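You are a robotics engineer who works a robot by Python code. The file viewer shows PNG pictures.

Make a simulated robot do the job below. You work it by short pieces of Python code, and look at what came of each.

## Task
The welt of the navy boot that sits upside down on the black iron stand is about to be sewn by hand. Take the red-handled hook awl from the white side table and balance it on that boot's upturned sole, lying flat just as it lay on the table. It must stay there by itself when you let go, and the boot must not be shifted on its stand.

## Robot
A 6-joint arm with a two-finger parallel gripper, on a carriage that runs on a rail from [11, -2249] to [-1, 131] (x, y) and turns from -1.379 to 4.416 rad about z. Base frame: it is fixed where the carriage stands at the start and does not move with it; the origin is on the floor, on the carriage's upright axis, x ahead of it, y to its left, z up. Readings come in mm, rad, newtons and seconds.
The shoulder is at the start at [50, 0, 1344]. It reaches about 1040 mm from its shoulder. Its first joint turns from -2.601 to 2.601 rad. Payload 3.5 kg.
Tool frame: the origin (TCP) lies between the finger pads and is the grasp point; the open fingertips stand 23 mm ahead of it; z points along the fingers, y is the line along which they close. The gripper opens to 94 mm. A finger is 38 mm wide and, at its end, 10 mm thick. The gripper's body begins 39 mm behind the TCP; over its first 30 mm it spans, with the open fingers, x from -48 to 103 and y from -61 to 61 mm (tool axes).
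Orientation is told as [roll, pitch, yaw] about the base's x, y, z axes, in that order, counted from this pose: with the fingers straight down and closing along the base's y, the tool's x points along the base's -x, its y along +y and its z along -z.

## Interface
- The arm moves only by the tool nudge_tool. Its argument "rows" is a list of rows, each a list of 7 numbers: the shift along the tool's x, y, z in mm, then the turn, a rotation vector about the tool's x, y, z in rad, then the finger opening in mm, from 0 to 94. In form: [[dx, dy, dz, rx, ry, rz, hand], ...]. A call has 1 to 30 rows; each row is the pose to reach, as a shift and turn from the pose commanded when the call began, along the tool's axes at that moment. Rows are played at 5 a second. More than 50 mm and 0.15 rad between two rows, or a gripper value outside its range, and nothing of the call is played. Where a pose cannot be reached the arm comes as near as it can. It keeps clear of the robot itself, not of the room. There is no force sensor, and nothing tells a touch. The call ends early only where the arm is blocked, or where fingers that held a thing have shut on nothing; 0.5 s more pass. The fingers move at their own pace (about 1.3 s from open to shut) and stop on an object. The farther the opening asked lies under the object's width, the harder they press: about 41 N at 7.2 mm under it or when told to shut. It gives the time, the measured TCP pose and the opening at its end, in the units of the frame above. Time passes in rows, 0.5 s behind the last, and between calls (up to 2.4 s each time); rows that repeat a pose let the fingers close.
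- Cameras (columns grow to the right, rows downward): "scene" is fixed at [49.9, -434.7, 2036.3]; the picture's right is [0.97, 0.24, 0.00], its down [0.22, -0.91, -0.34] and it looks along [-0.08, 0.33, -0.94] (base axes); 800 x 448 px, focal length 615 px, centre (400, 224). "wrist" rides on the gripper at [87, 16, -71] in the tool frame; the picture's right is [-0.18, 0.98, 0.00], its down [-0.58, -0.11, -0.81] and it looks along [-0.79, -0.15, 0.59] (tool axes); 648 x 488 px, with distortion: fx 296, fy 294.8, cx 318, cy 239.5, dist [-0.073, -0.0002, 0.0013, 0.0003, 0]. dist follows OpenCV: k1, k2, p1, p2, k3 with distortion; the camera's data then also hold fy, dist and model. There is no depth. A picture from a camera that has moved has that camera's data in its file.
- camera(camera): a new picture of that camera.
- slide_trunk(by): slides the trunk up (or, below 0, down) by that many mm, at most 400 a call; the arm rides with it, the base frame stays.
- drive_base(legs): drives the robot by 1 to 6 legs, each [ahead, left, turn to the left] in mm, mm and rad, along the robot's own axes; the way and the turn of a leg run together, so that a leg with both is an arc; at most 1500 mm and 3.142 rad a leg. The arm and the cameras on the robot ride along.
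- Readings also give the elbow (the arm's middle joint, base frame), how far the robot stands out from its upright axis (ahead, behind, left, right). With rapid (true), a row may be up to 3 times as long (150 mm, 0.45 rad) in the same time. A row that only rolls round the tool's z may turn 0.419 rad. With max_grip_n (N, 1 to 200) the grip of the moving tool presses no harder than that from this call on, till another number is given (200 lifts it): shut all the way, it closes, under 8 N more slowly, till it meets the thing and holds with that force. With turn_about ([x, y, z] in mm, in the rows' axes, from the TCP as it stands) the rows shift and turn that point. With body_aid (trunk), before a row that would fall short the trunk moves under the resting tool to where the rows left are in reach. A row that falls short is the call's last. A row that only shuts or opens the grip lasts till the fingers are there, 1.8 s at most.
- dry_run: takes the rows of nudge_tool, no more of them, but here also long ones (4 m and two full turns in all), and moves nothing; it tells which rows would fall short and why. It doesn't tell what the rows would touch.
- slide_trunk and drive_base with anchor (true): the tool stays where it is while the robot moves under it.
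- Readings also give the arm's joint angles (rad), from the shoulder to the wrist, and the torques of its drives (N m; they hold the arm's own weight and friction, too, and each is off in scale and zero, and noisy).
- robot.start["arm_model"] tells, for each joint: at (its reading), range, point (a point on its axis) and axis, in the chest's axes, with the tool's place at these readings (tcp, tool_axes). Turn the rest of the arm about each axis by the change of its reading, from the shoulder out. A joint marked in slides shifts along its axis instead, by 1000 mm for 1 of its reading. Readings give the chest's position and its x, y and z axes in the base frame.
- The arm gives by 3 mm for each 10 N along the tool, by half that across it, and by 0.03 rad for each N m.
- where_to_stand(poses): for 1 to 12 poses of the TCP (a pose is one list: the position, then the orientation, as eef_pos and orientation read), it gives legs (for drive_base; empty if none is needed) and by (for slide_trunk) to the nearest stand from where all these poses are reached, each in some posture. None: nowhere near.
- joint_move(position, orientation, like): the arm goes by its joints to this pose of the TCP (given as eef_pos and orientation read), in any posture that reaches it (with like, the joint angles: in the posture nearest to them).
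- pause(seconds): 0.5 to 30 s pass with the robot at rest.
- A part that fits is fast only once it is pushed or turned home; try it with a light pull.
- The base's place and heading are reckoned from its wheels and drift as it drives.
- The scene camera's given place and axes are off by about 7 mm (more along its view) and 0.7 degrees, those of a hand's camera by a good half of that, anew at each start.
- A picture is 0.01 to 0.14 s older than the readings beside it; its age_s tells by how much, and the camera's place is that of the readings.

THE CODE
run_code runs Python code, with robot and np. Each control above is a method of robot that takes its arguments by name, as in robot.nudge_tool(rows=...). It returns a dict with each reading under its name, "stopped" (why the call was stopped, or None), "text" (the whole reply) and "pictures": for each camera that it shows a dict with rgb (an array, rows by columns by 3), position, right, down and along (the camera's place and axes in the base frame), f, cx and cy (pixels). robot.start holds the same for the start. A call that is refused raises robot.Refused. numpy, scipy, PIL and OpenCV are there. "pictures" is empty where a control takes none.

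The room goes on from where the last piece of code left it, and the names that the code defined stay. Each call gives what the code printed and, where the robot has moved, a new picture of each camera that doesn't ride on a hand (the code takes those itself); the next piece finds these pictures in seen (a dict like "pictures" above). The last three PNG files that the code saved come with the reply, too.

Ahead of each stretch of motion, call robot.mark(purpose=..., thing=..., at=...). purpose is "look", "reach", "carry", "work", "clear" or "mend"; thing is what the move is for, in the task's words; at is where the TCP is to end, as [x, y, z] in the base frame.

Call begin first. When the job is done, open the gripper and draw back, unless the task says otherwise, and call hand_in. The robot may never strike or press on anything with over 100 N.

Request:
begin()

```text
The code runs in /workdir/runs/start0.
time: 0.0
eef_pos: [165.9, -475.6, 1172.4]
orientation: [0.001, 0.0, -0.001]
finger_gap: 94.0
joint angles: [1.332, 0.0, 0.052, 0.037, 0.0, -1.571, -1.332]
joint torques: [0.11, -0.03, -0.17, 0.15, -0.01, 0.01, -0.01]
elbow: [144.8, -377.0, 1340.4]
trunk travel left (down, up): [-869.0, 101.0]
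robot x, y, heading: [-0.2, -0.3, 0.001]
stands out: [218.0, 218.0, 342.0, 2460.0]
chest position: [-1.2, -0.3, 1343.4]
chest axes: [[1.0, 0.0, 0.0], [0.0, 1.0, 0.0], [0.0, 0.0, 1.0]]
at 0 s; pictures: scene
```

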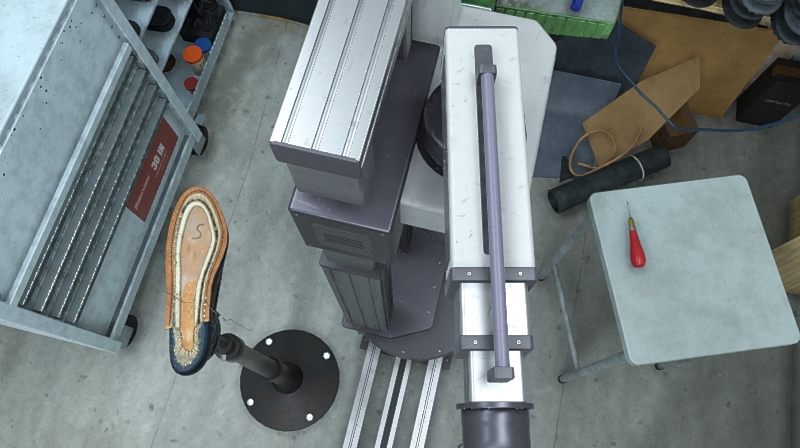

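```python
import json
from PIL import Image
s=robot.start
for k,v in s.items():
    if k!='pictures': print(k, v)
for k,v in s['pictures'].items():
    print(k,{a:b for a,b in v.items() if a!='rgb'})
r=robot.camera(camera='wrist')
print(r['text'])
w=r['pictures']['wrist']
print({a:b for a,b in w.items() if a!='rgb'})
Image.fromarray(w['rgb']).save('w0.png')
sc=s['pictures']['scene']
im=Image.fromarray(sc['rgb'])
im.crop((560,150,800,400)).resize((960,1000),Image.LANCZOS).save('a.png')
im.crop((130,160,370,440)).resize((960,1120),Image.LANCZOS).save('b.png')
```

```text
stopped None
text time: 0.0
eef_pos: [165.9, -475.6, 1172.4]
orientation: [0.001, 0.0, -0.001]
finger_gap: 94.0
joint angles: [1.332, 0.0, 0.052, 0.037, 0.0, -1.571, -1.332]
joint torques: [0.11, -0.03, -0.17, 0.15, -0.01, 0.01, -0.01]
elbow: [144.8, -377.0, 1340.4]
trunk travel left (down, up): [-869.0, 101.0]
robot x, y, heading: [-0.2, -0.3, 0.001]
stands out: [218.0, 218.0, 342.0, 2460.0]
chest position: [-1.2, -0.3, 1343.4]
chest axes: [[1.0, 0.0, 0.0], [0.0, 1.0, 0.0], [0.0, 0.0, 1.0]]
time 0.0
eef_pos [165.9, -475.6, 1172.4]
orientation [0.001, 0.0, -0.001]
finger_gap 94.0
joint angles [1.332, 0.0, 0.052, 0.037, 0.0, -1.571, -1.332]
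joint torques [0.11, -0.03, -0.17, 0.15, -0.01, 0.01, -0.01]
elbow [144.8, -377.0, 1340.4]
trunk travel left (down, up) [-869.0, 101.0]
robot x, y, heading [-0.2, -0.3, 0.001]
stands out [218.0, 218.0, 342.0, 2460.0]
chest position [-1.2, -0.3, 1343.4]
chest axes [[1.0, 0.0, 0.0], [0.0, 1.0, 0.0], [0.0, 0.0, 1.0]]
arm_model {'at': [1.33204, 0.0, 0.05236, 0.03665, -0.00017, -1.5708, -1.33204], 'range': [[-2.56563, 2.56563], [0.0, 0.0], [0.0, 0.24435], [0.0, 0.24435], [-2.86234, 2.86234], [-2.00713, 2.00713], [-3.00197, 3.00197]], 'point': [[50.0, 0.0, -110.0], [50.0, 0.0, 0.0], [128.6, -322.9, 0.0], [142.0, -377.9, 0.0], [142.0, -377.9, 0.0], [165.7, -475.1, 0.0], [165.7, -475.1, -65.0]], 'axis': [[0.0, 0.0, -1.0], [0.0, 0.0, 0.0], [0.2365, -0.9716, 0.0], [0.2365, -0.9716, 0.0], [0.2365, -0.9716, 0.0], [-0.9716, -0.2365, 0.0001], [-0.0001, 0.0, -1.0]], 'slides': [False, False, True, True, False, False, False], 'tcp': [165.6, -475.1, -172.0], 'tool_axes': [[-1.0, 0.0, 0.0001], [0.0, 1.0, 0.0], [-0.0001, 0.0, -1.0]]}
scene {'position': array([  49.9, -434.7, 2036.3]), 'right': array([0.9711, 0.2389, 0.    ]), 'down': array([ 0.2249, -0.9141, -0.3375]), 'along': array([-0.0806,  0.3277, -0.9413]), 'f': 615.4, 'cx': 400.0, 'cy': 224.0, 'age_s': 0.055}
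wrist {'position': array([  79.6, -459.2, 1243.7]), 'right': array([ 1.831e-01,  9.831e-01, -8.000e-04]), 'down': array([ 0.5818, -0.1077,  0.8062]), 'along': array([ 0.7925, -0.148 , -0.5917]), 'f': 296.0, 'cx': 318.0, 'cy': 239.5, 'fy': 294.8, 'dist': array([-0.073 , -0.0002,  0.0013,  0.0003,  0.    ]), 'model': 'radial', 'age_s': 0.032}
taken
{'position': array([  79.6, -459.2, 1243.7]), 'right': array([ 1.831e-01,  9.831e-01, -8.000e-04]), 'down': array([ 0.5818, -0.1077,  0.8062]), 'along': array([ 0.7925, -0.148 , -0.5917]), 'f': 296.0, 'cx': 318.0, 'cy': 239.5, 'fy': 294.8, 'dist': array([-0.073 , -0.0002,  0.0013,  0.0003,  0.    ]), 'model': 'radial', 'age_s': 0.032}
at 0 s; pictures: w0.png, a.png, b.png
```

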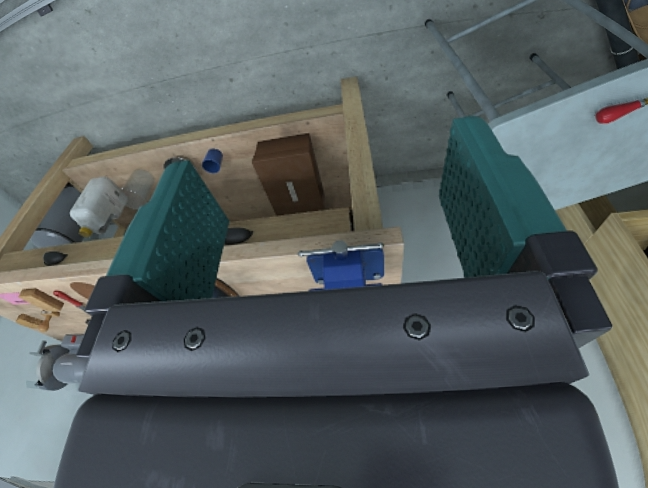

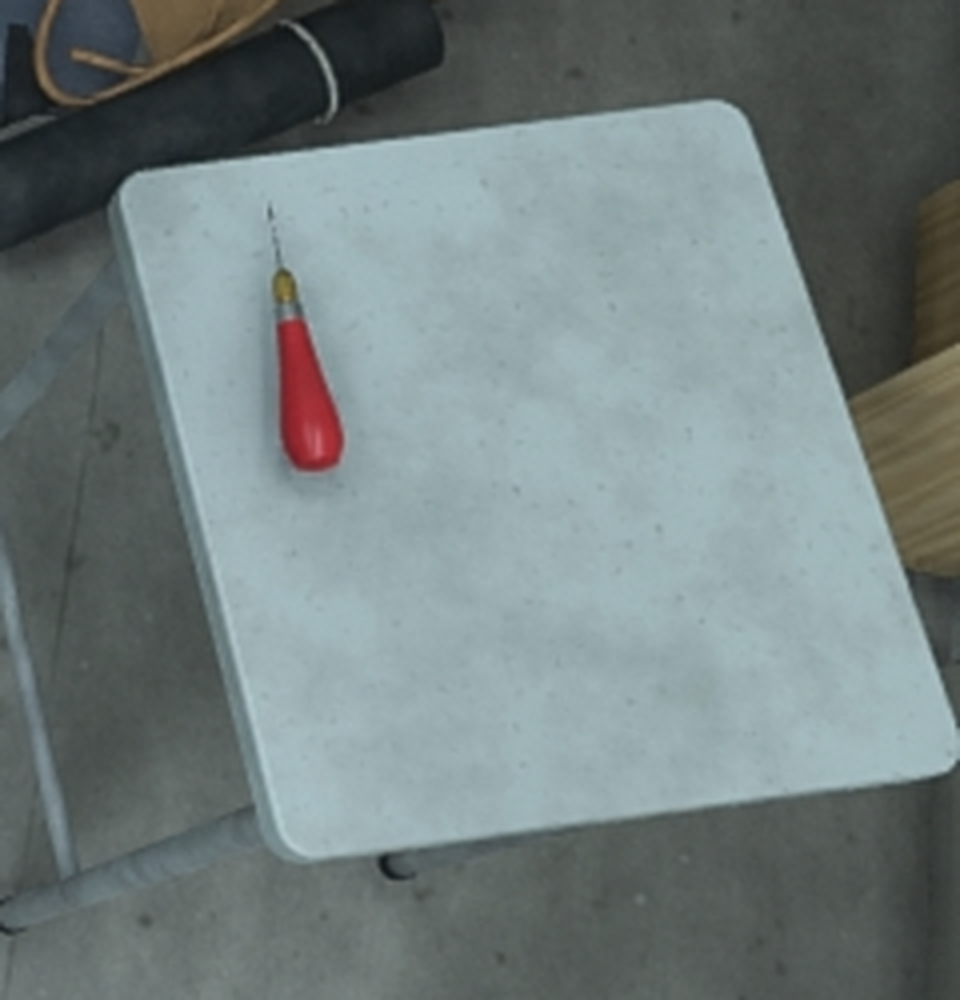

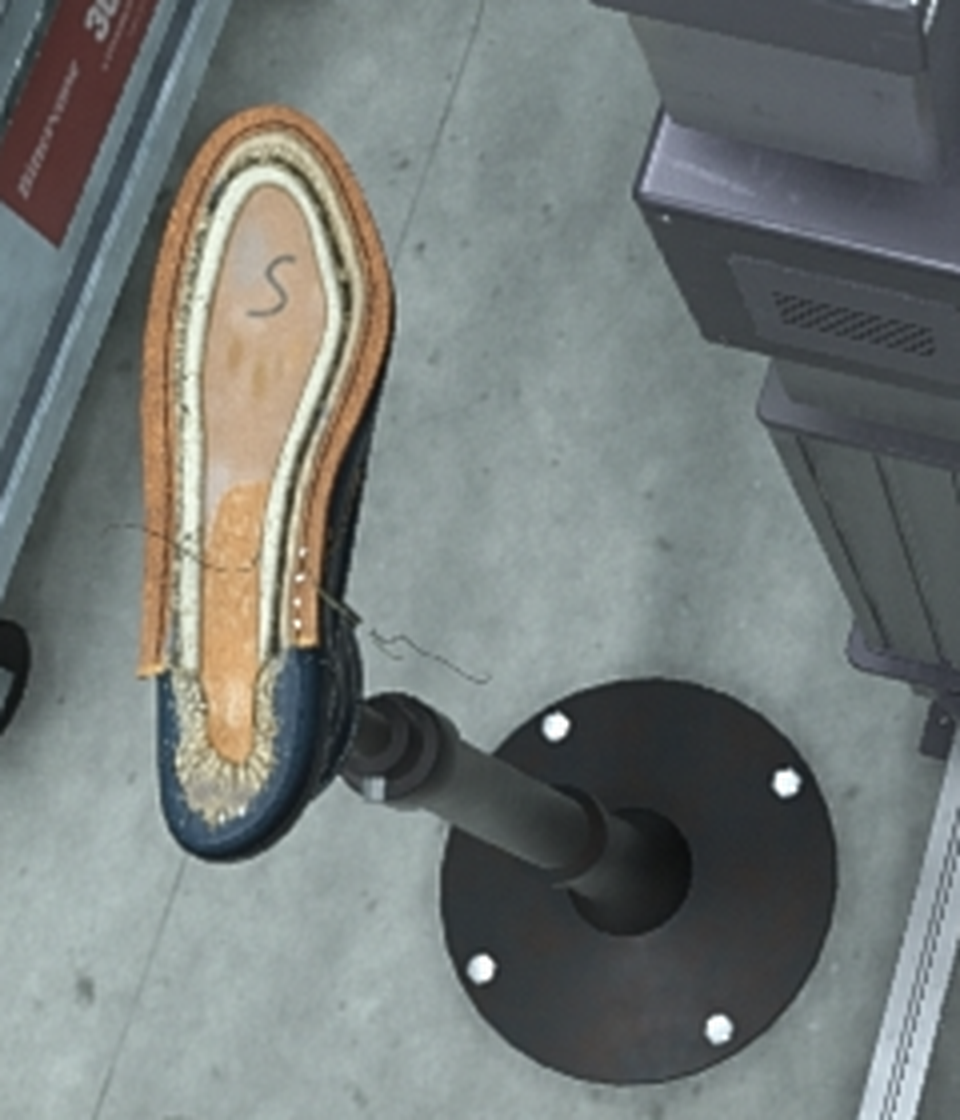

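```python
import cv2
from scipy.spatial.transform import Rotation as Rot
def ray(c,u,v):
    fy=c.get('fy',c['f'])
    if c.get('dist') is not None:
        K=np.array([[c['f'],0,c['cx']],[0,fy,c['cy']],[0,0,1.]])
        x,y=cv2.undistortPointsIter(np.array([[[u,v]]],float),K,np.array(c['dist'],float),None,None,(3,100,1e-9))[0,0]
    else: x,y=(u-c['cx'])/c['f'],(v-c['cy'])/fy
    d=np.array(c['along'])+x*np.array(c['right'])+y*np.array(c['down'])
    return np.array(c['position'],float),d/np.linalg.norm(d)
def proj(c,P):
    P=np.atleast_2d(P)-c['position']
    X=np.stack([P@c['right'],P@c['down'],P@c['along']],1)
    fy=c.get('fy',c['f'])
    K=np.array([[c['f'],0,c['cx']],[0,fy,c['cy']],[0,0,1.]])
    d=np.array(c['dist'],float) if c.get('dist') is not None else np.zeros(5)
    return cv2.projectPoints(X.astype(float),np.zeros(3),np.zeros(3),K,d)[0][:,0]
def atz(c,u,v,z):
    o,d=ray(c,u,v); return o+d*(z-o[2])/d[2]
def tri(*obs):
    A=np.zeros((3,3));b=np.zeros(3);R=[ray(*o) for o in obs]
    for o,d in R:
        M=np.eye(3)-np.outer(d,d);A+=M;b+=M@o
    P=np.linalg.solve(A,b)
    return P.round(1),[round(float(np.linalg.norm(np.cross(P-o,d))),1) for o,d in R]
def crop(c,box,k,name,grid=20):
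    from PIL import ImageDraw
    im=Image.fromarray(c['rgb']).crop(box).resize(((box[2]-box[0])*k,(box[3]-box[1])*k),Image.BICUBIC)
    d=ImageDraw.Draw(im)
    if grid:
        for x in range(-(-box[0]//grid)*grid,box[2],grid):
            X=(x-box[0]+.5)*k; d.line([X,0,X,10],fill='yellow'); d.text((X+2,10),str(x),fill='yellow')
            for y in range(-(-box[1]//grid)*grid,box[3],grid):
                Y=(y-box[1]+.5)*k; d.ellipse([X-1,Y-1,X+1,Y+1],fill='yellow')
        for y in range(-(-box[1]//grid)*grid,box[3],grid):
            Y=(y-box[1]+.5)*k; d.line([0,Y,10,Y],fill='yellow'); d.text((12,Y-5),str(y),fill='yellow')
    im.save(name)
w0=w;sc0=sc
crop(w0,(408,0,648,230),4,'a.png')
crop(sc0,(540,160,800,400),4,'b.png')
print(tri((w0,597,117),(sc0,639,266)))
print('stand base',atz(sc0,289.5,380,10))
print('foot',atz(sc0,562,379,0),atz(w0,429,22,0),atz(w0,450,95,0),atz(w0,533,56,0),atz(sc0,658,367,0))
```

```text
(array([481.4,  60.9, 701.8]), [0.2, 0.2])
stand base [-340.7323325  -329.94684814   10.        ]
foot [ 509.57973816 -116.53723709    0.        ] [ 494.85296574 -126.28290314    0.        ] [800.58740324 -10.95723782   0.        ] [671.51158722 306.46957825   0.        ] [806.29686363  -4.47007686   0.        ]
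at 0 s; pictures: a.png, b.png
```

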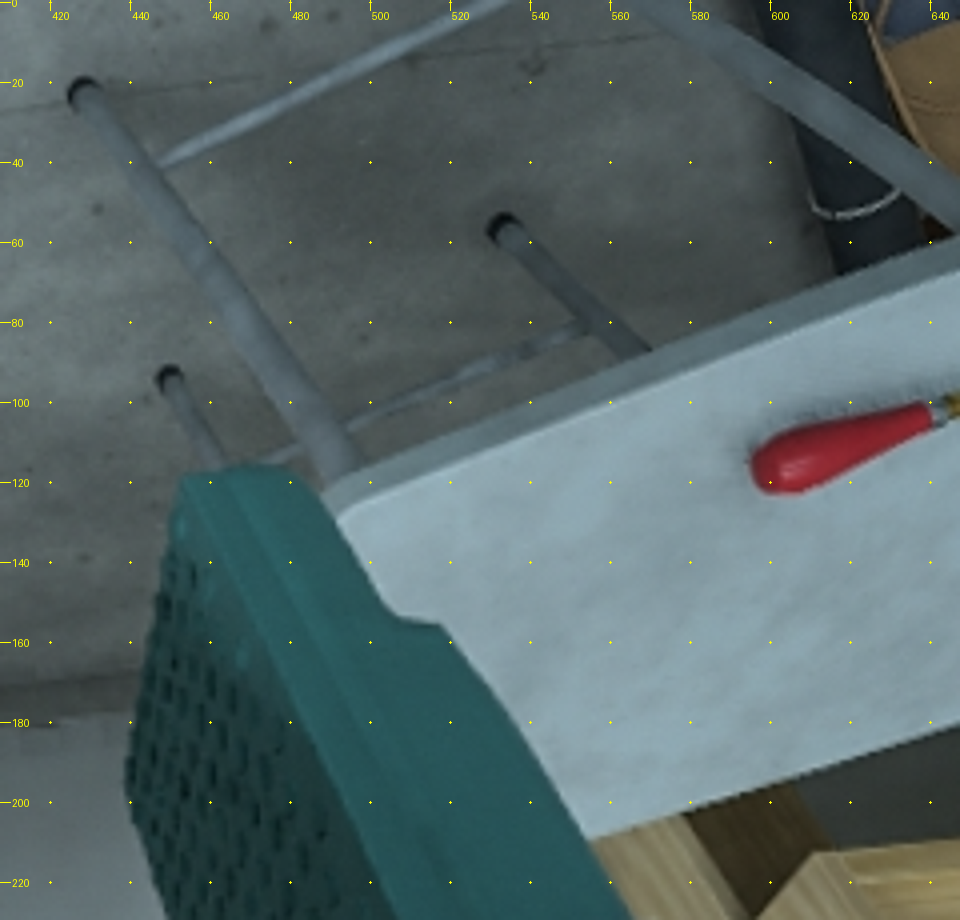

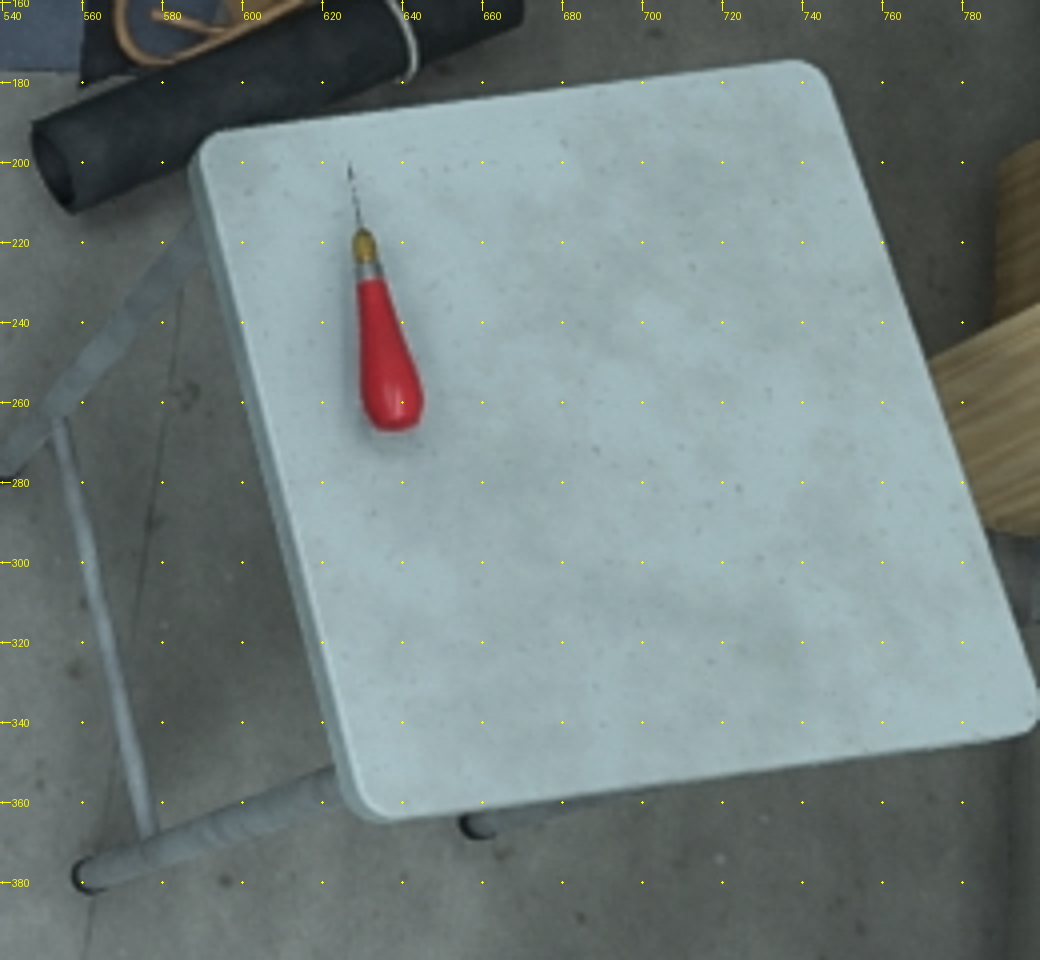

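```python
for z in range(0,1200,100): print(z,proj(sc0,[-341,-330,z]).round(1))
print(tri((w0,596,117),(sc0,638.3,266)),tri((w0,639.5,103),(sc0,632.2,229.5)))
for z in (690,705):
    print(z,[atz(sc0,*p,z).round(1) for p in [(638.3,266),(632.2,229.5),(630,217),(626.7,200.5)]])
print([atz(sc0,*p,690).round() for p in [(588,193),(744,173),(803,342),(630,365)]])
for z in (850,900,950,1000):
    print(z,[atz(sc0,*p,z).round(1) for p in [(198,186),(184,374),(196,240),(166,250),(228,240)]])
crop(sc0,(150,175,260,385),6,'a.png',10)
```

```text
0 [[289.9 380.3]]
100 [[284.4 377.1]]
200 [[278.4 373.6]]
300 [[271.7 369.6]]
400 [[264.1 365.2]]
500 [[255.7 360.3]]
600 [[246.1 354.7]]
700 [[235.1 348.3]]
800 [[222.5 340.9]]
900 [[207.8 332.3]]
1000 [[190.4 322.2]]
1100 [[169.6 310. ]]
(array([481.2,  60.4, 700.5]), [0.9, 0.9]) (array([454.7, 145. , 702.2]), [2.0, 2.0])
690 [array([483.8,  64.9, 690. ]), array([460.2, 149.4, 690. ]), array([451.7, 179.1, 690. ]), array([439.3, 218.7, 690. ])]
705 [array([479. ,  59.3, 705. ]), array([455.7, 142.9, 705. ]), array([447.2, 172.2, 705. ]), array([435. , 211.5, 705. ])]
[array([348., 216., 690.]), array([704., 357., 690.]), array([851., -21., 690.]), array([ 491., -160.,  690.])]
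850 [array([-482.7,  -40.7,  850. ]), array([-375. , -410.3,  850. ]), array([-445.4, -154.1,  850. ]), array([-496.8, -188.6,  850. ]), array([-382.3, -138.6,  850. ])]
900 [array([-460.2,  -57.3,  900. ]), array([-357.1, -411.3,  900. ]), array([-424.5, -165.9,  900. ]), array([-473.7, -199. ,  900. ]), array([-364.1, -151.1,  900. ])]
950 [array([-437.8,  -73.9,  950. ]), array([-339.2, -412.4,  950. ]), array([-403.6, -177.7,  950. ]), array([-450.7, -209.3,  950. ]), array([-345.9, -163.5,  950. ])]
1000 [array([-415.3,  -90.5, 1000. ]), array([-321.3, -413.4, 1000. ]), array([-382.8, -189.6, 1000. ]), array([-427.7, -219.7, 1000. ]), array([-327.7, -176. , 1000. ])]
at 0 s; pictures: a.png
```

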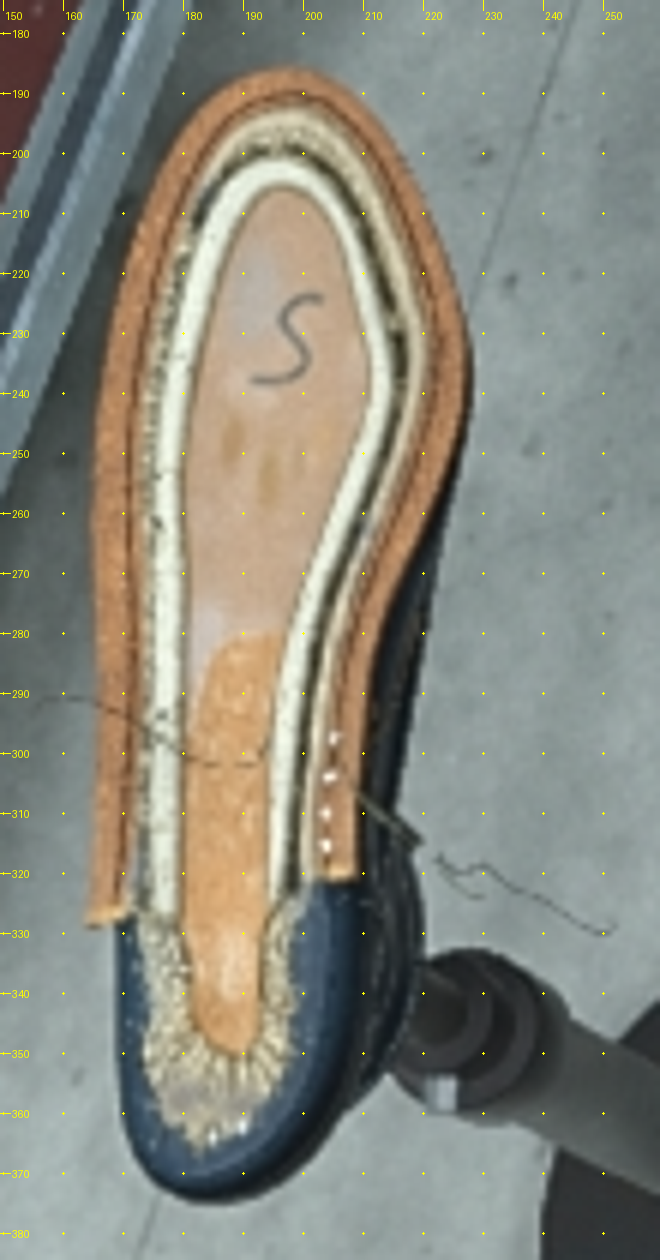

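```python
R0=np.diag([-1.,1,-1])
def Rof(o): return Rot.from_euler('xyz',o).as_matrix()@R0
cur={'p':np.array(s['eef_pos']),'o':np.array(s['orientation'])}
def row(p,o,g,p0=None,o0=None):
    p0=cur['p'] if p0 is None else p0; o0=cur['o'] if o0 is None else o0
    Ra=Rof(o0)
    return list(Ra.T@(np.array(p)-p0))+list(Rot.from_matrix(Ra.T@Rof(o)).as_rotvec())+[g]
for p in ([490,20,1172],[490,20,1100],[490,20,850]):
    print(robot.dry_run(rows=[row([420,-300,1172],[0,0,0.9],94),row(p,[0,0,1.85],94)])['text'])
print(robot.where_to_stand(poses=[[472,90,720,0,0,1.85]])['text'])
print(robot.where_to_stand(poses=[[472,90,720,0,0,1.85],[472,90,820,0,0,1.85]])['text'])
print(robot.where_to_stand(poses=[[-380,-190,1040,0,0,-1.29]])['text'])
print(robot.where_to_stand(poses=[[-380,-190,1040,0,0,-1.29],[-380,-190,1100,0,0,-1.29]])['text'])
```

```text
every row is in reach
would fall short: row 2 (row 2: the arm can't take that pose from this posture; short by 335.0 mm and 0.96 rad; no clear posture reaches the last pose from here; with body_aid the robot looks for a place from which the rows are in reach)
would fall short: row 2 (row 2: the arm can't take that pose from this posture; short by 460.0 mm and 0.942 rad; no clear posture reaches the last pose from here; with body_aid the robot looks for a place from which the rows are in reach)
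legs: None
by: None
legs: None
by: None
legs: None
by: None
legs: None
by: None
at 0 s; pictures: scene
```

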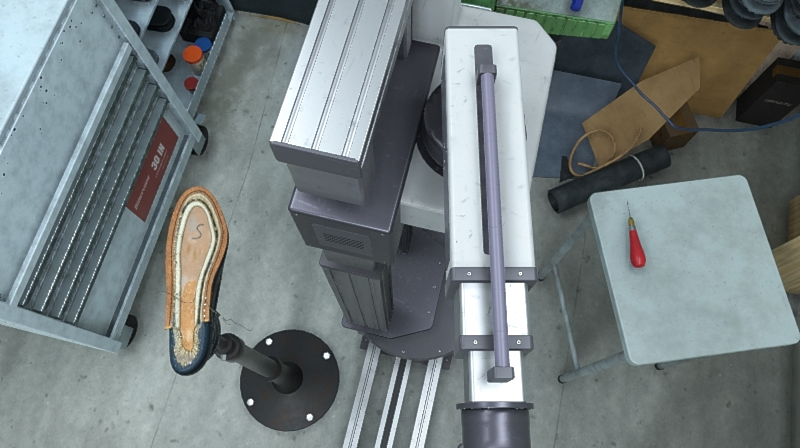

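```python
for dz in (-80,-50,-30,-10,5,10,20,30,40,50,60,80):
    print(dz,robot.dry_run(rows=[[0,0,dz,0,0,0,94]])['text'])
for z in (1172,1072,1022,872,822,772,722):
    print(z,robot.where_to_stand(poses=[[472,90,z,0,0,1.85]])['text'].replace('\n',' '),'|',robot.where_to_stand(poses=[[-380,-190,z,0,0,-1.29]])['text'].replace('\n',' '))
print(robot.dry_run(rows=[row([420,-300,1172.4],[0,0,0.9],94),row([472,90,1172.4],[0,0,1.85],94)])['text'])
print([m for m in dir(robot) if not m.startswith('_')])
```

```text
-80 would fall short: row 1 (row 1: the arm can't take that pose from this posture; short by 81.0 mm and 0.0 rad; no clear posture reaches the last pose from here; with body_aid the robot looks for a place from which the rows are in reach)
-50 would fall short: row 1 (row 1: the arm can't take that pose from this posture; short by 51.0 mm and 0.0 rad; the last pose is in reach with the trunk moved by 50.0 mm; with body_aid the robot looks for a place from which the rows are in reach)
-30 would fall short: row 1 (row 1: the arm can't take that pose from this posture; short by 30.0 mm and 0.0 rad; no clear posture reaches the last pose from here; with body_aid the robot looks for a place from which the rows are in reach)
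-10 would fall short: row 1 (row 1: the arm can't take that pose from this posture; short by 10.0 mm and 0.0 rad; no clear posture reaches the last pose from here; with body_aid the robot looks for a place from which the rows are in reach)
5 would fall short: row 1 (row 1: the arm can't take that pose from this posture; short by 5.0 mm and 0.0 rad; no clear posture reaches the last pose from here; with body_aid the robot looks for a place from which the rows are in reach)
10 would fall short: row 1 (row 1: the arm can't take that pose from this posture; short by 10.0 mm and 0.0 rad; no clear posture reaches the last pose from here; with body_aid the robot looks for a place from which the rows are in reach)
20 would fall short: row 1 (row 1: the arm can't take that pose from this posture; short by 20.0 mm and 0.0 rad; no clear posture reaches the last pose from here; with body_aid the robot looks for a place from which the rows are in reach)
30 would fall short: row 1 (row 1: the arm can't take that pose from this posture; short by 30.0 mm and 0.0 rad; no clear posture reaches the last pose from here; with body_aid the robot looks for a place from which the rows are in reach)
40 would fall short: row 1 (row 1: the arm can't take that pose from this posture; short by 39.0 mm and 0.0 rad; no clear posture reaches the last pose from here; with body_aid the robot looks for a place from which the rows are in reach)
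50 would fall short: row 1 (row 1: the arm can't take that pose from this posture; short by 49.0 mm and 0.0 rad; the last pose is in reach with the trunk moved by -50.0 mm; with body_aid the robot looks for a place from which the rows are in reach)
60 would fall short: row 1 (row 1: the arm can't take that pose from this posture; short by 60.0 mm and 0.0 rad; no clear posture reaches the last pose from here; with body_aid the robot looks for a place from which the rows are in reach)
80 would fall short: row 1 (row 1: the arm can't take that pose from this posture; short by 79.0 mm and 0.0 rad; no clear posture reaches the last pose from here; with body_aid the robot looks for a place from which the rows are in reach)
1172 legs: [] by: 0.0 | legs: [[0.0, 0.0, -1.047]] by: 0.0
1072 legs: [] by: -100.0 | legs: [[0.0, 0.0, -1.047]] by: -100.0
1022 legs: None by: None | legs: None by: None
872 legs: [] by: -300.0 | legs: None by: None
822 legs: None by: None | legs: None by: None
772 legs: [] by: -400.0 | legs: None by: None
722 legs: None by: None | legs: None by: None
every row is in reach
['Refused', 'start']
at 0 s; pictures: scene
```

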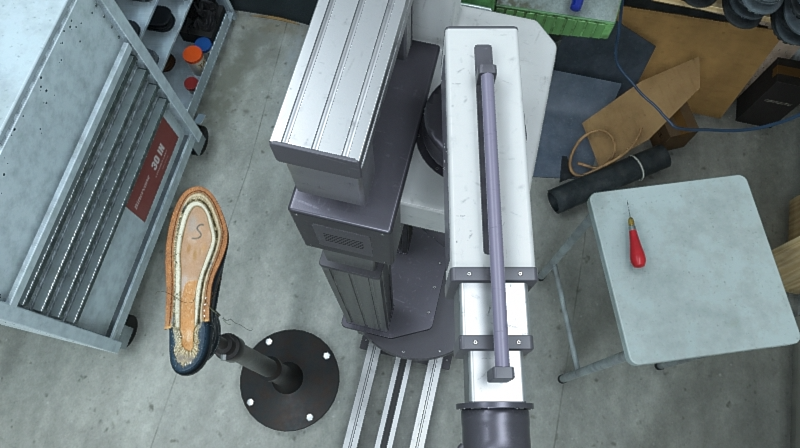

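```python
def upd(r):
    cur['p']=np.array(r['eef_pos']);cur['o']=np.array(r['orientation']);cur['r']=r
    print({k:r[k] for k in ('stopped','time','eef_pos','orientation','finger_gap','joint angles','chest position','robot x, y, heading')})
    return r
def ease(n,a=0.25):
    t=(np.arange(n)+.5)/n; v=np.minimum(1,np.minimum(t,1-t)/a); c=np.cumsum(v); return c/c[-1]
def arc(p1,yaw1,g0,g1,n,c=(50,0),turn=None):
    p0=cur['p'];c=np.array(c,float)
    a0=np.arctan2(*(p0[:2]-c)[::-1]);a1=np.arctan2(*(np.array(p1[:2])-c)[::-1])
    r0=np.linalg.norm(p0[:2]-c);r1=np.linalg.norm(np.array(p1[:2])-c)
    rows=[]
    for t in ease(n):
        a=a0+(a1-a0)*t;rr=r0+(r1-r0)*t
        rows.append(row([c[0]+rr*np.cos(a),c[1]+rr*np.sin(a),p0[2]],[0,0,cur['o'][2]+(yaw1-cur['o'][2])*t],g0+(g1-g0)*t,o0=[0,0,cur['o'][2]]))
    A=np.array([[0]*7]+rows);D=np.diff(A,axis=0)
    print('max step',np.linalg.norm(D[:,:3],axis=1).max(),np.linalg.norm(D[:,3:6],axis=1).max())
    return [[float(x) for x in q] for q in rows]
def wrist(name=None):
    w=robot.camera(camera='wrist')['pictures']['wrist']
    if name: Image.fromarray(w['rgb']).save(name)
    return w
rows=arc([474.5,82],1.855,94,64,22)
d=robot.dry_run(rows=rows)['text'];print(d)
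if d.startswith('every'):
    robot.mark(purpose='reach',thing='red-handled hook awl',at=[474.5,82,720])
    upd(robot.nudge_tool(rows=rows))
    w1=wrist('w1.png')
```

```text
max step 44.2849795079937 0.1121758241758245
every row is in reach
{'stopped': None, 'time': 4.8, 'eef_pos': [472.0, 82.9, 1172.8], 'orientation': [-0.002, 0.001, 1.854], 'finger_gap': 63.9, 'joint angles': [-0.195, 0.0, 0.023, 0.009, 0.002, -1.569, -1.66], 'chest position': [-1.1, -0.3, 1343.4], 'robot x, y, heading': [-0.2, -0.3, 0.001]}
at 5 s; pictures: scene, w1.png
```

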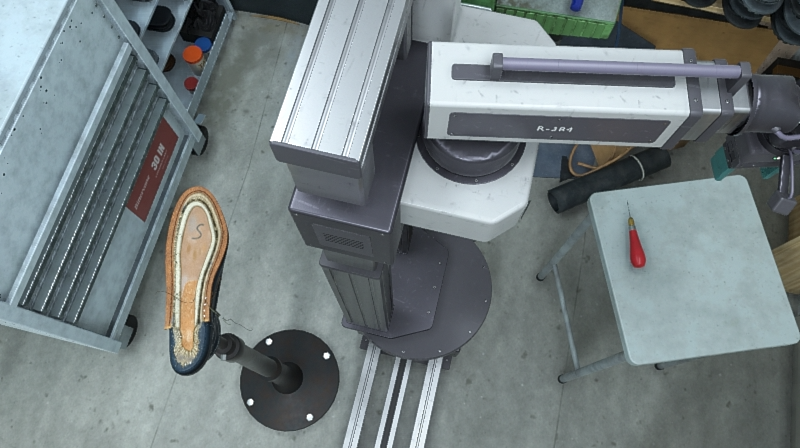

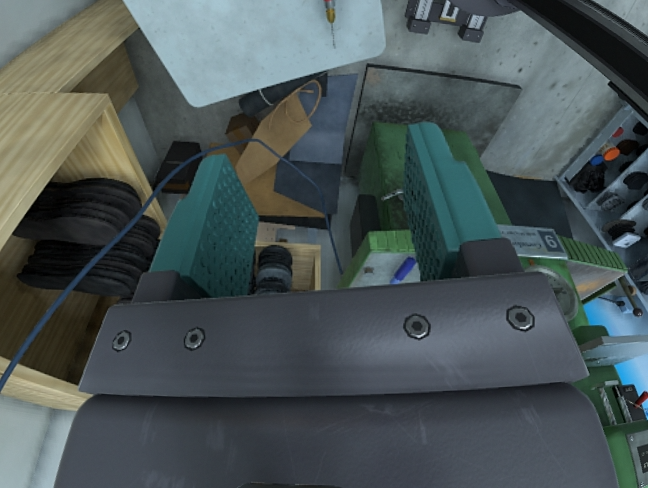

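```python
crop(w1,(280,0,400,80),8,'a.png',10)
print('tip',tri((w1,334,47),(sc0,626.7,200.5)),'chuck',tri((w1,332,23),(sc0,630,217)))
print('corners',tri((w1,195,107),(sc0,742,176)),tri((w1,384,52),(sc0,591,194)))
cs=np.array([(620,5),(616,40),(620,65),(640,92),(670,122),(700,130),(750,129),(799,122)],float)
cs=np.concatenate([np.linspace(cs[i],cs[i+1],20) for i in range(len(cs)-1)])
for q in [(100,255),(160,185),(240,143),(300,172),(328,220),(340,268)]:
    b=min((tri((w1,*q),(sc0,*c)) for c in cs),key=lambda t:t[1][0]);print(q,b)
```

```text
tip (array([433.6, 192.2, 718.9]), [11.9, 11.9]) chuck (array([442.6, 151.1, 730.9]), [9.4, 9.4])
corners (array([718.7, 364.4, 643.2]), [9.2, 9.2]) (array([351. , 190.1, 717.6]), [10.9, 10.9])
(100, 255) (array([ 596. ,  196.8, 1133.4]), [28.5, 28.5])
(160, 185) (array([782.7, 470.7, 772.3]), [1.9, 1.9])
(240, 143) (array([ 1459.6,  2993.9, -2811.1]), [0.0, 0.0])
(300, 172) (array([478.3, 377.2, 805.6]), [0.1, 0.1])
(328, 220) (array([ 451.7,  201.5, 1071.5]), [0.5, 0.5])
(340, 268) (array([ 450. ,  160.6, 1146. ]), [0.0, 0.0])
at 5 s; pictures: a.png
```

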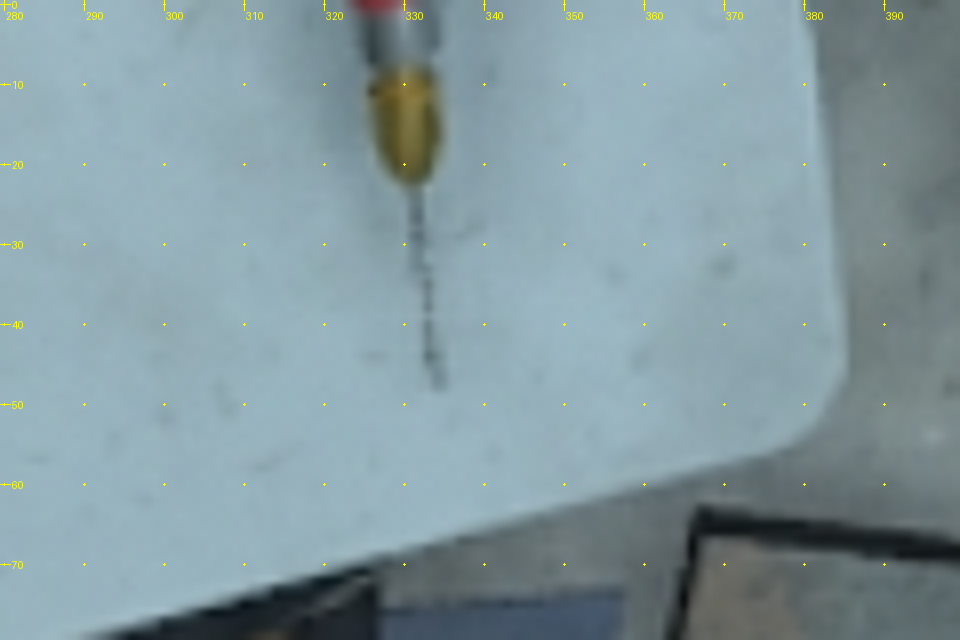

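```python
sc1=seen['scene']
robot.mark(purpose='reach',thing='red-handled hook awl',at=[474.5,82,720])
upd(robot.slide_trunk(by=-365))
w2=wrist('w2.png')
```

```text
{'stopped': None, 'time': 9.3, 'eef_pos': [473.4, 83.0, 806.5], 'orientation': [-0.002, -0.001, 1.853], 'finger_gap': 63.9, 'joint angles': [-0.194, 0.0, 0.023, 0.009, 0.002, -1.569, -1.66], 'chest position': [-0.3, -0.4, 978.3], 'robot x, y, heading': [-0.2, -0.3, 0.001]}
at 9 s; pictures: scene, w2.png
```

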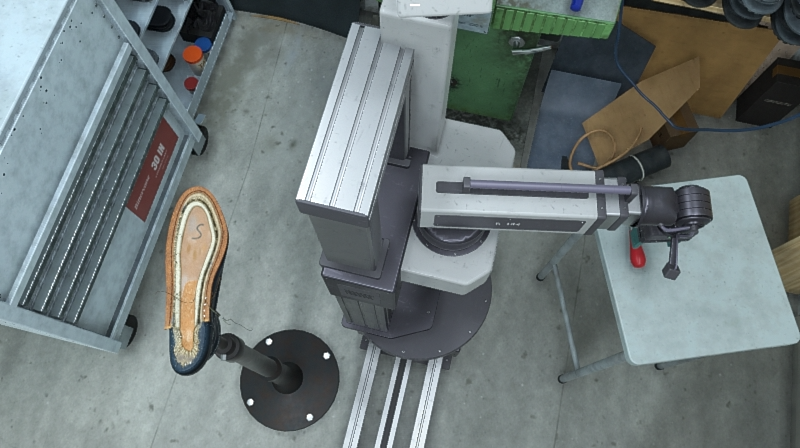

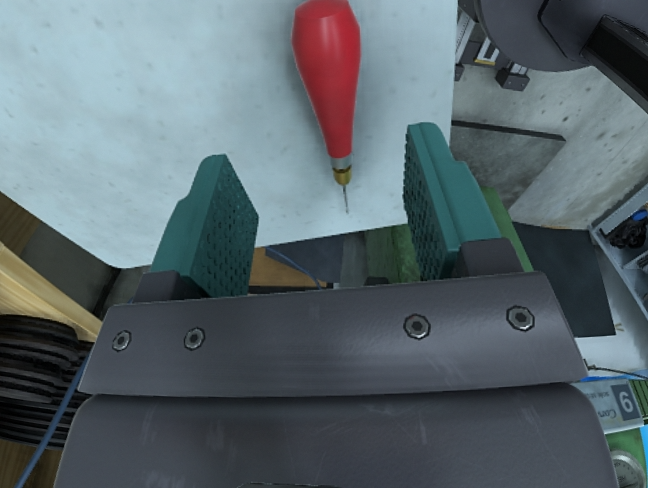

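```python
sc2=seen['scene']
crop(w2,(270,0,390,230),5,'a.png',10)
print('tip',tri((w1,334.2,48.3),(w2,347.5,213)),'chuck',tri((w1,331,22.7),(w2,344,185)))
print('ferrule/chuck',tri((w1,329.8,8),(w2,342.3,170)))
print({a:b for a,b in w2.items() if a!='rgb'})
crop(w2,(130,100,540,320),3,'b.png',20)
```

```text
tip (array([437.1, 186.1, 708.4]), [0.7, 0.7]) chuck (array([447.6, 146.1, 716.3]), [0.4, 0.4])
ferrule/chuck (array([452.8, 124. , 725.6]), [0.7, 0.7])
{'position': array([482.2,  -5.1, 878.8]), 'right': array([-0.9952, -0.0983, -0.0019]), 'down': array([-0.0593,  0.5851,  0.8088]), 'along': array([-0.0784,  0.805 , -0.5881]), 'f': 296.0, 'cx': 318.0, 'cy': 239.5, 'fy': 294.8, 'dist': array([-0.073 , -0.0002,  0.0013,  0.0003,  0.    ]), 'model': 'radial', 'age_s': 0.049}
at 9 s; pictures: a.png, b.png
```

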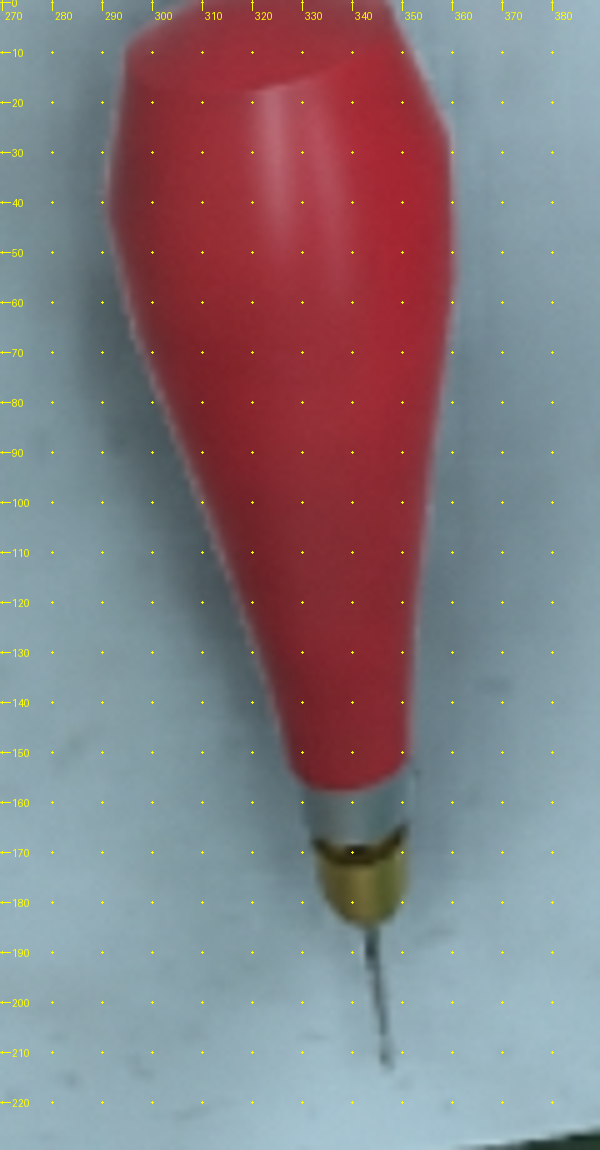

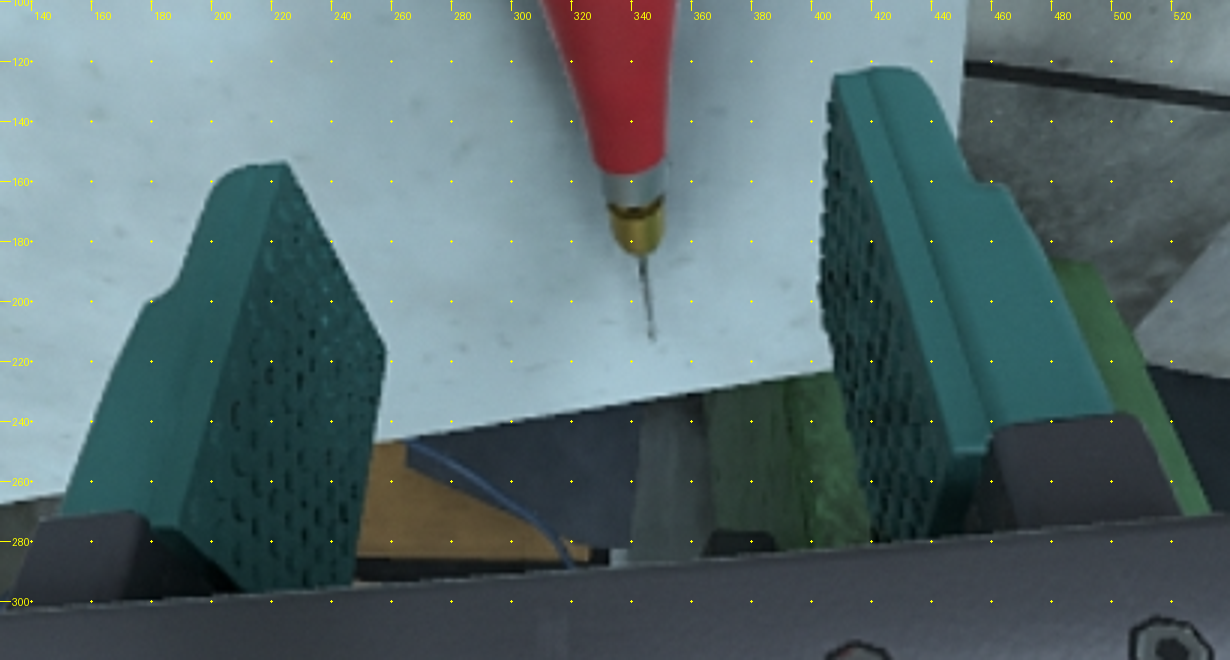

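```python
def ortho(c,x0,x1,y0,y1,z,res=1.0):
    xs=np.arange(x0,x1,res);ys=np.arange(y1,y0,-res)
    X,Y=np.meshgrid(xs,ys);P=np.stack([X.ravel(),Y.ravel(),np.broadcast_to(z,X.shape).ravel()],1)
    uv=fproj(c,P).astype(np.float32)
    return cv2.remap(c['rgb'],uv[:,0].reshape(X.shape),uv[:,1].reshape(X.shape),cv2.INTER_CUBIC)
def fproj(c,P):
    P=np.atleast_2d(P)-c['position']
    z=P@c['along'];x=P@c['right']/z;y=P@c['down']/z
    r2=x*x+y*y
    if c.get('dist') is not None:
        k1,k2,p1,p2,k3=c['dist'];f=1+k1*r2+k2*r2*r2
        x,y=x*f+2*p1*x*y+p2*(r2+2*x*x),y*f+p1*(r2+2*y*y)+2*p2*x*y
    uv=np.stack([c['f']*x+c['cx'],c.get('fy',c['f'])*y+c['cy']],1)
    uv[(z<=0)|(r2>4)]=-1000
    return uv
ims=[ortho(c,320,760,-60,380,705,0.8) for c in (sc0,w0,w1,w2)]
def enh(a):
    g=cv2.cvtColor(a,cv2.COLOR_RGB2GRAY).astype(np.float32);h=g-cv2.GaussianBlur(g,(0,0),12)
    return np.clip(128+8*h,0,255).astype(np.uint8)
Image.fromarray(np.vstack([np.hstack(ims[:2]),np.hstack(ims[2:])])).save('a.png')
e=[enh(i) for i in ims]
Image.fromarray(np.vstack([np.hstack(e[:2]),np.hstack(e[2:])])).save('b.png')
Rt=Rof(cur['o'])
for P in [(19,32,23),(-19,32,23),(19,-32,23),(-19,-32,23)]:
    print(P,fproj(w2,cur['p']+Rt@np.array(P)).round(1))
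print(Rt.T@(w2['position']-cur['p']),Rt.T@w2['right'],Rt.T@w2['along'])
```

```text
(19, 32, 23) [[394.3 133.5]]
(-19, 32, 23) [[393.  202.5]]
(19, -32, 23) [[231.6 158.8]]
(-19, -32, 23) [[262.5 218.5]]
[ 86.99334326  15.93674187 -72.41904782] [-1.82722511e-01  9.83210054e-01  1.16304958e-04] [-0.79440128 -0.14769372  0.58919126]
at 9 s; pictures: a.png, b.png
```

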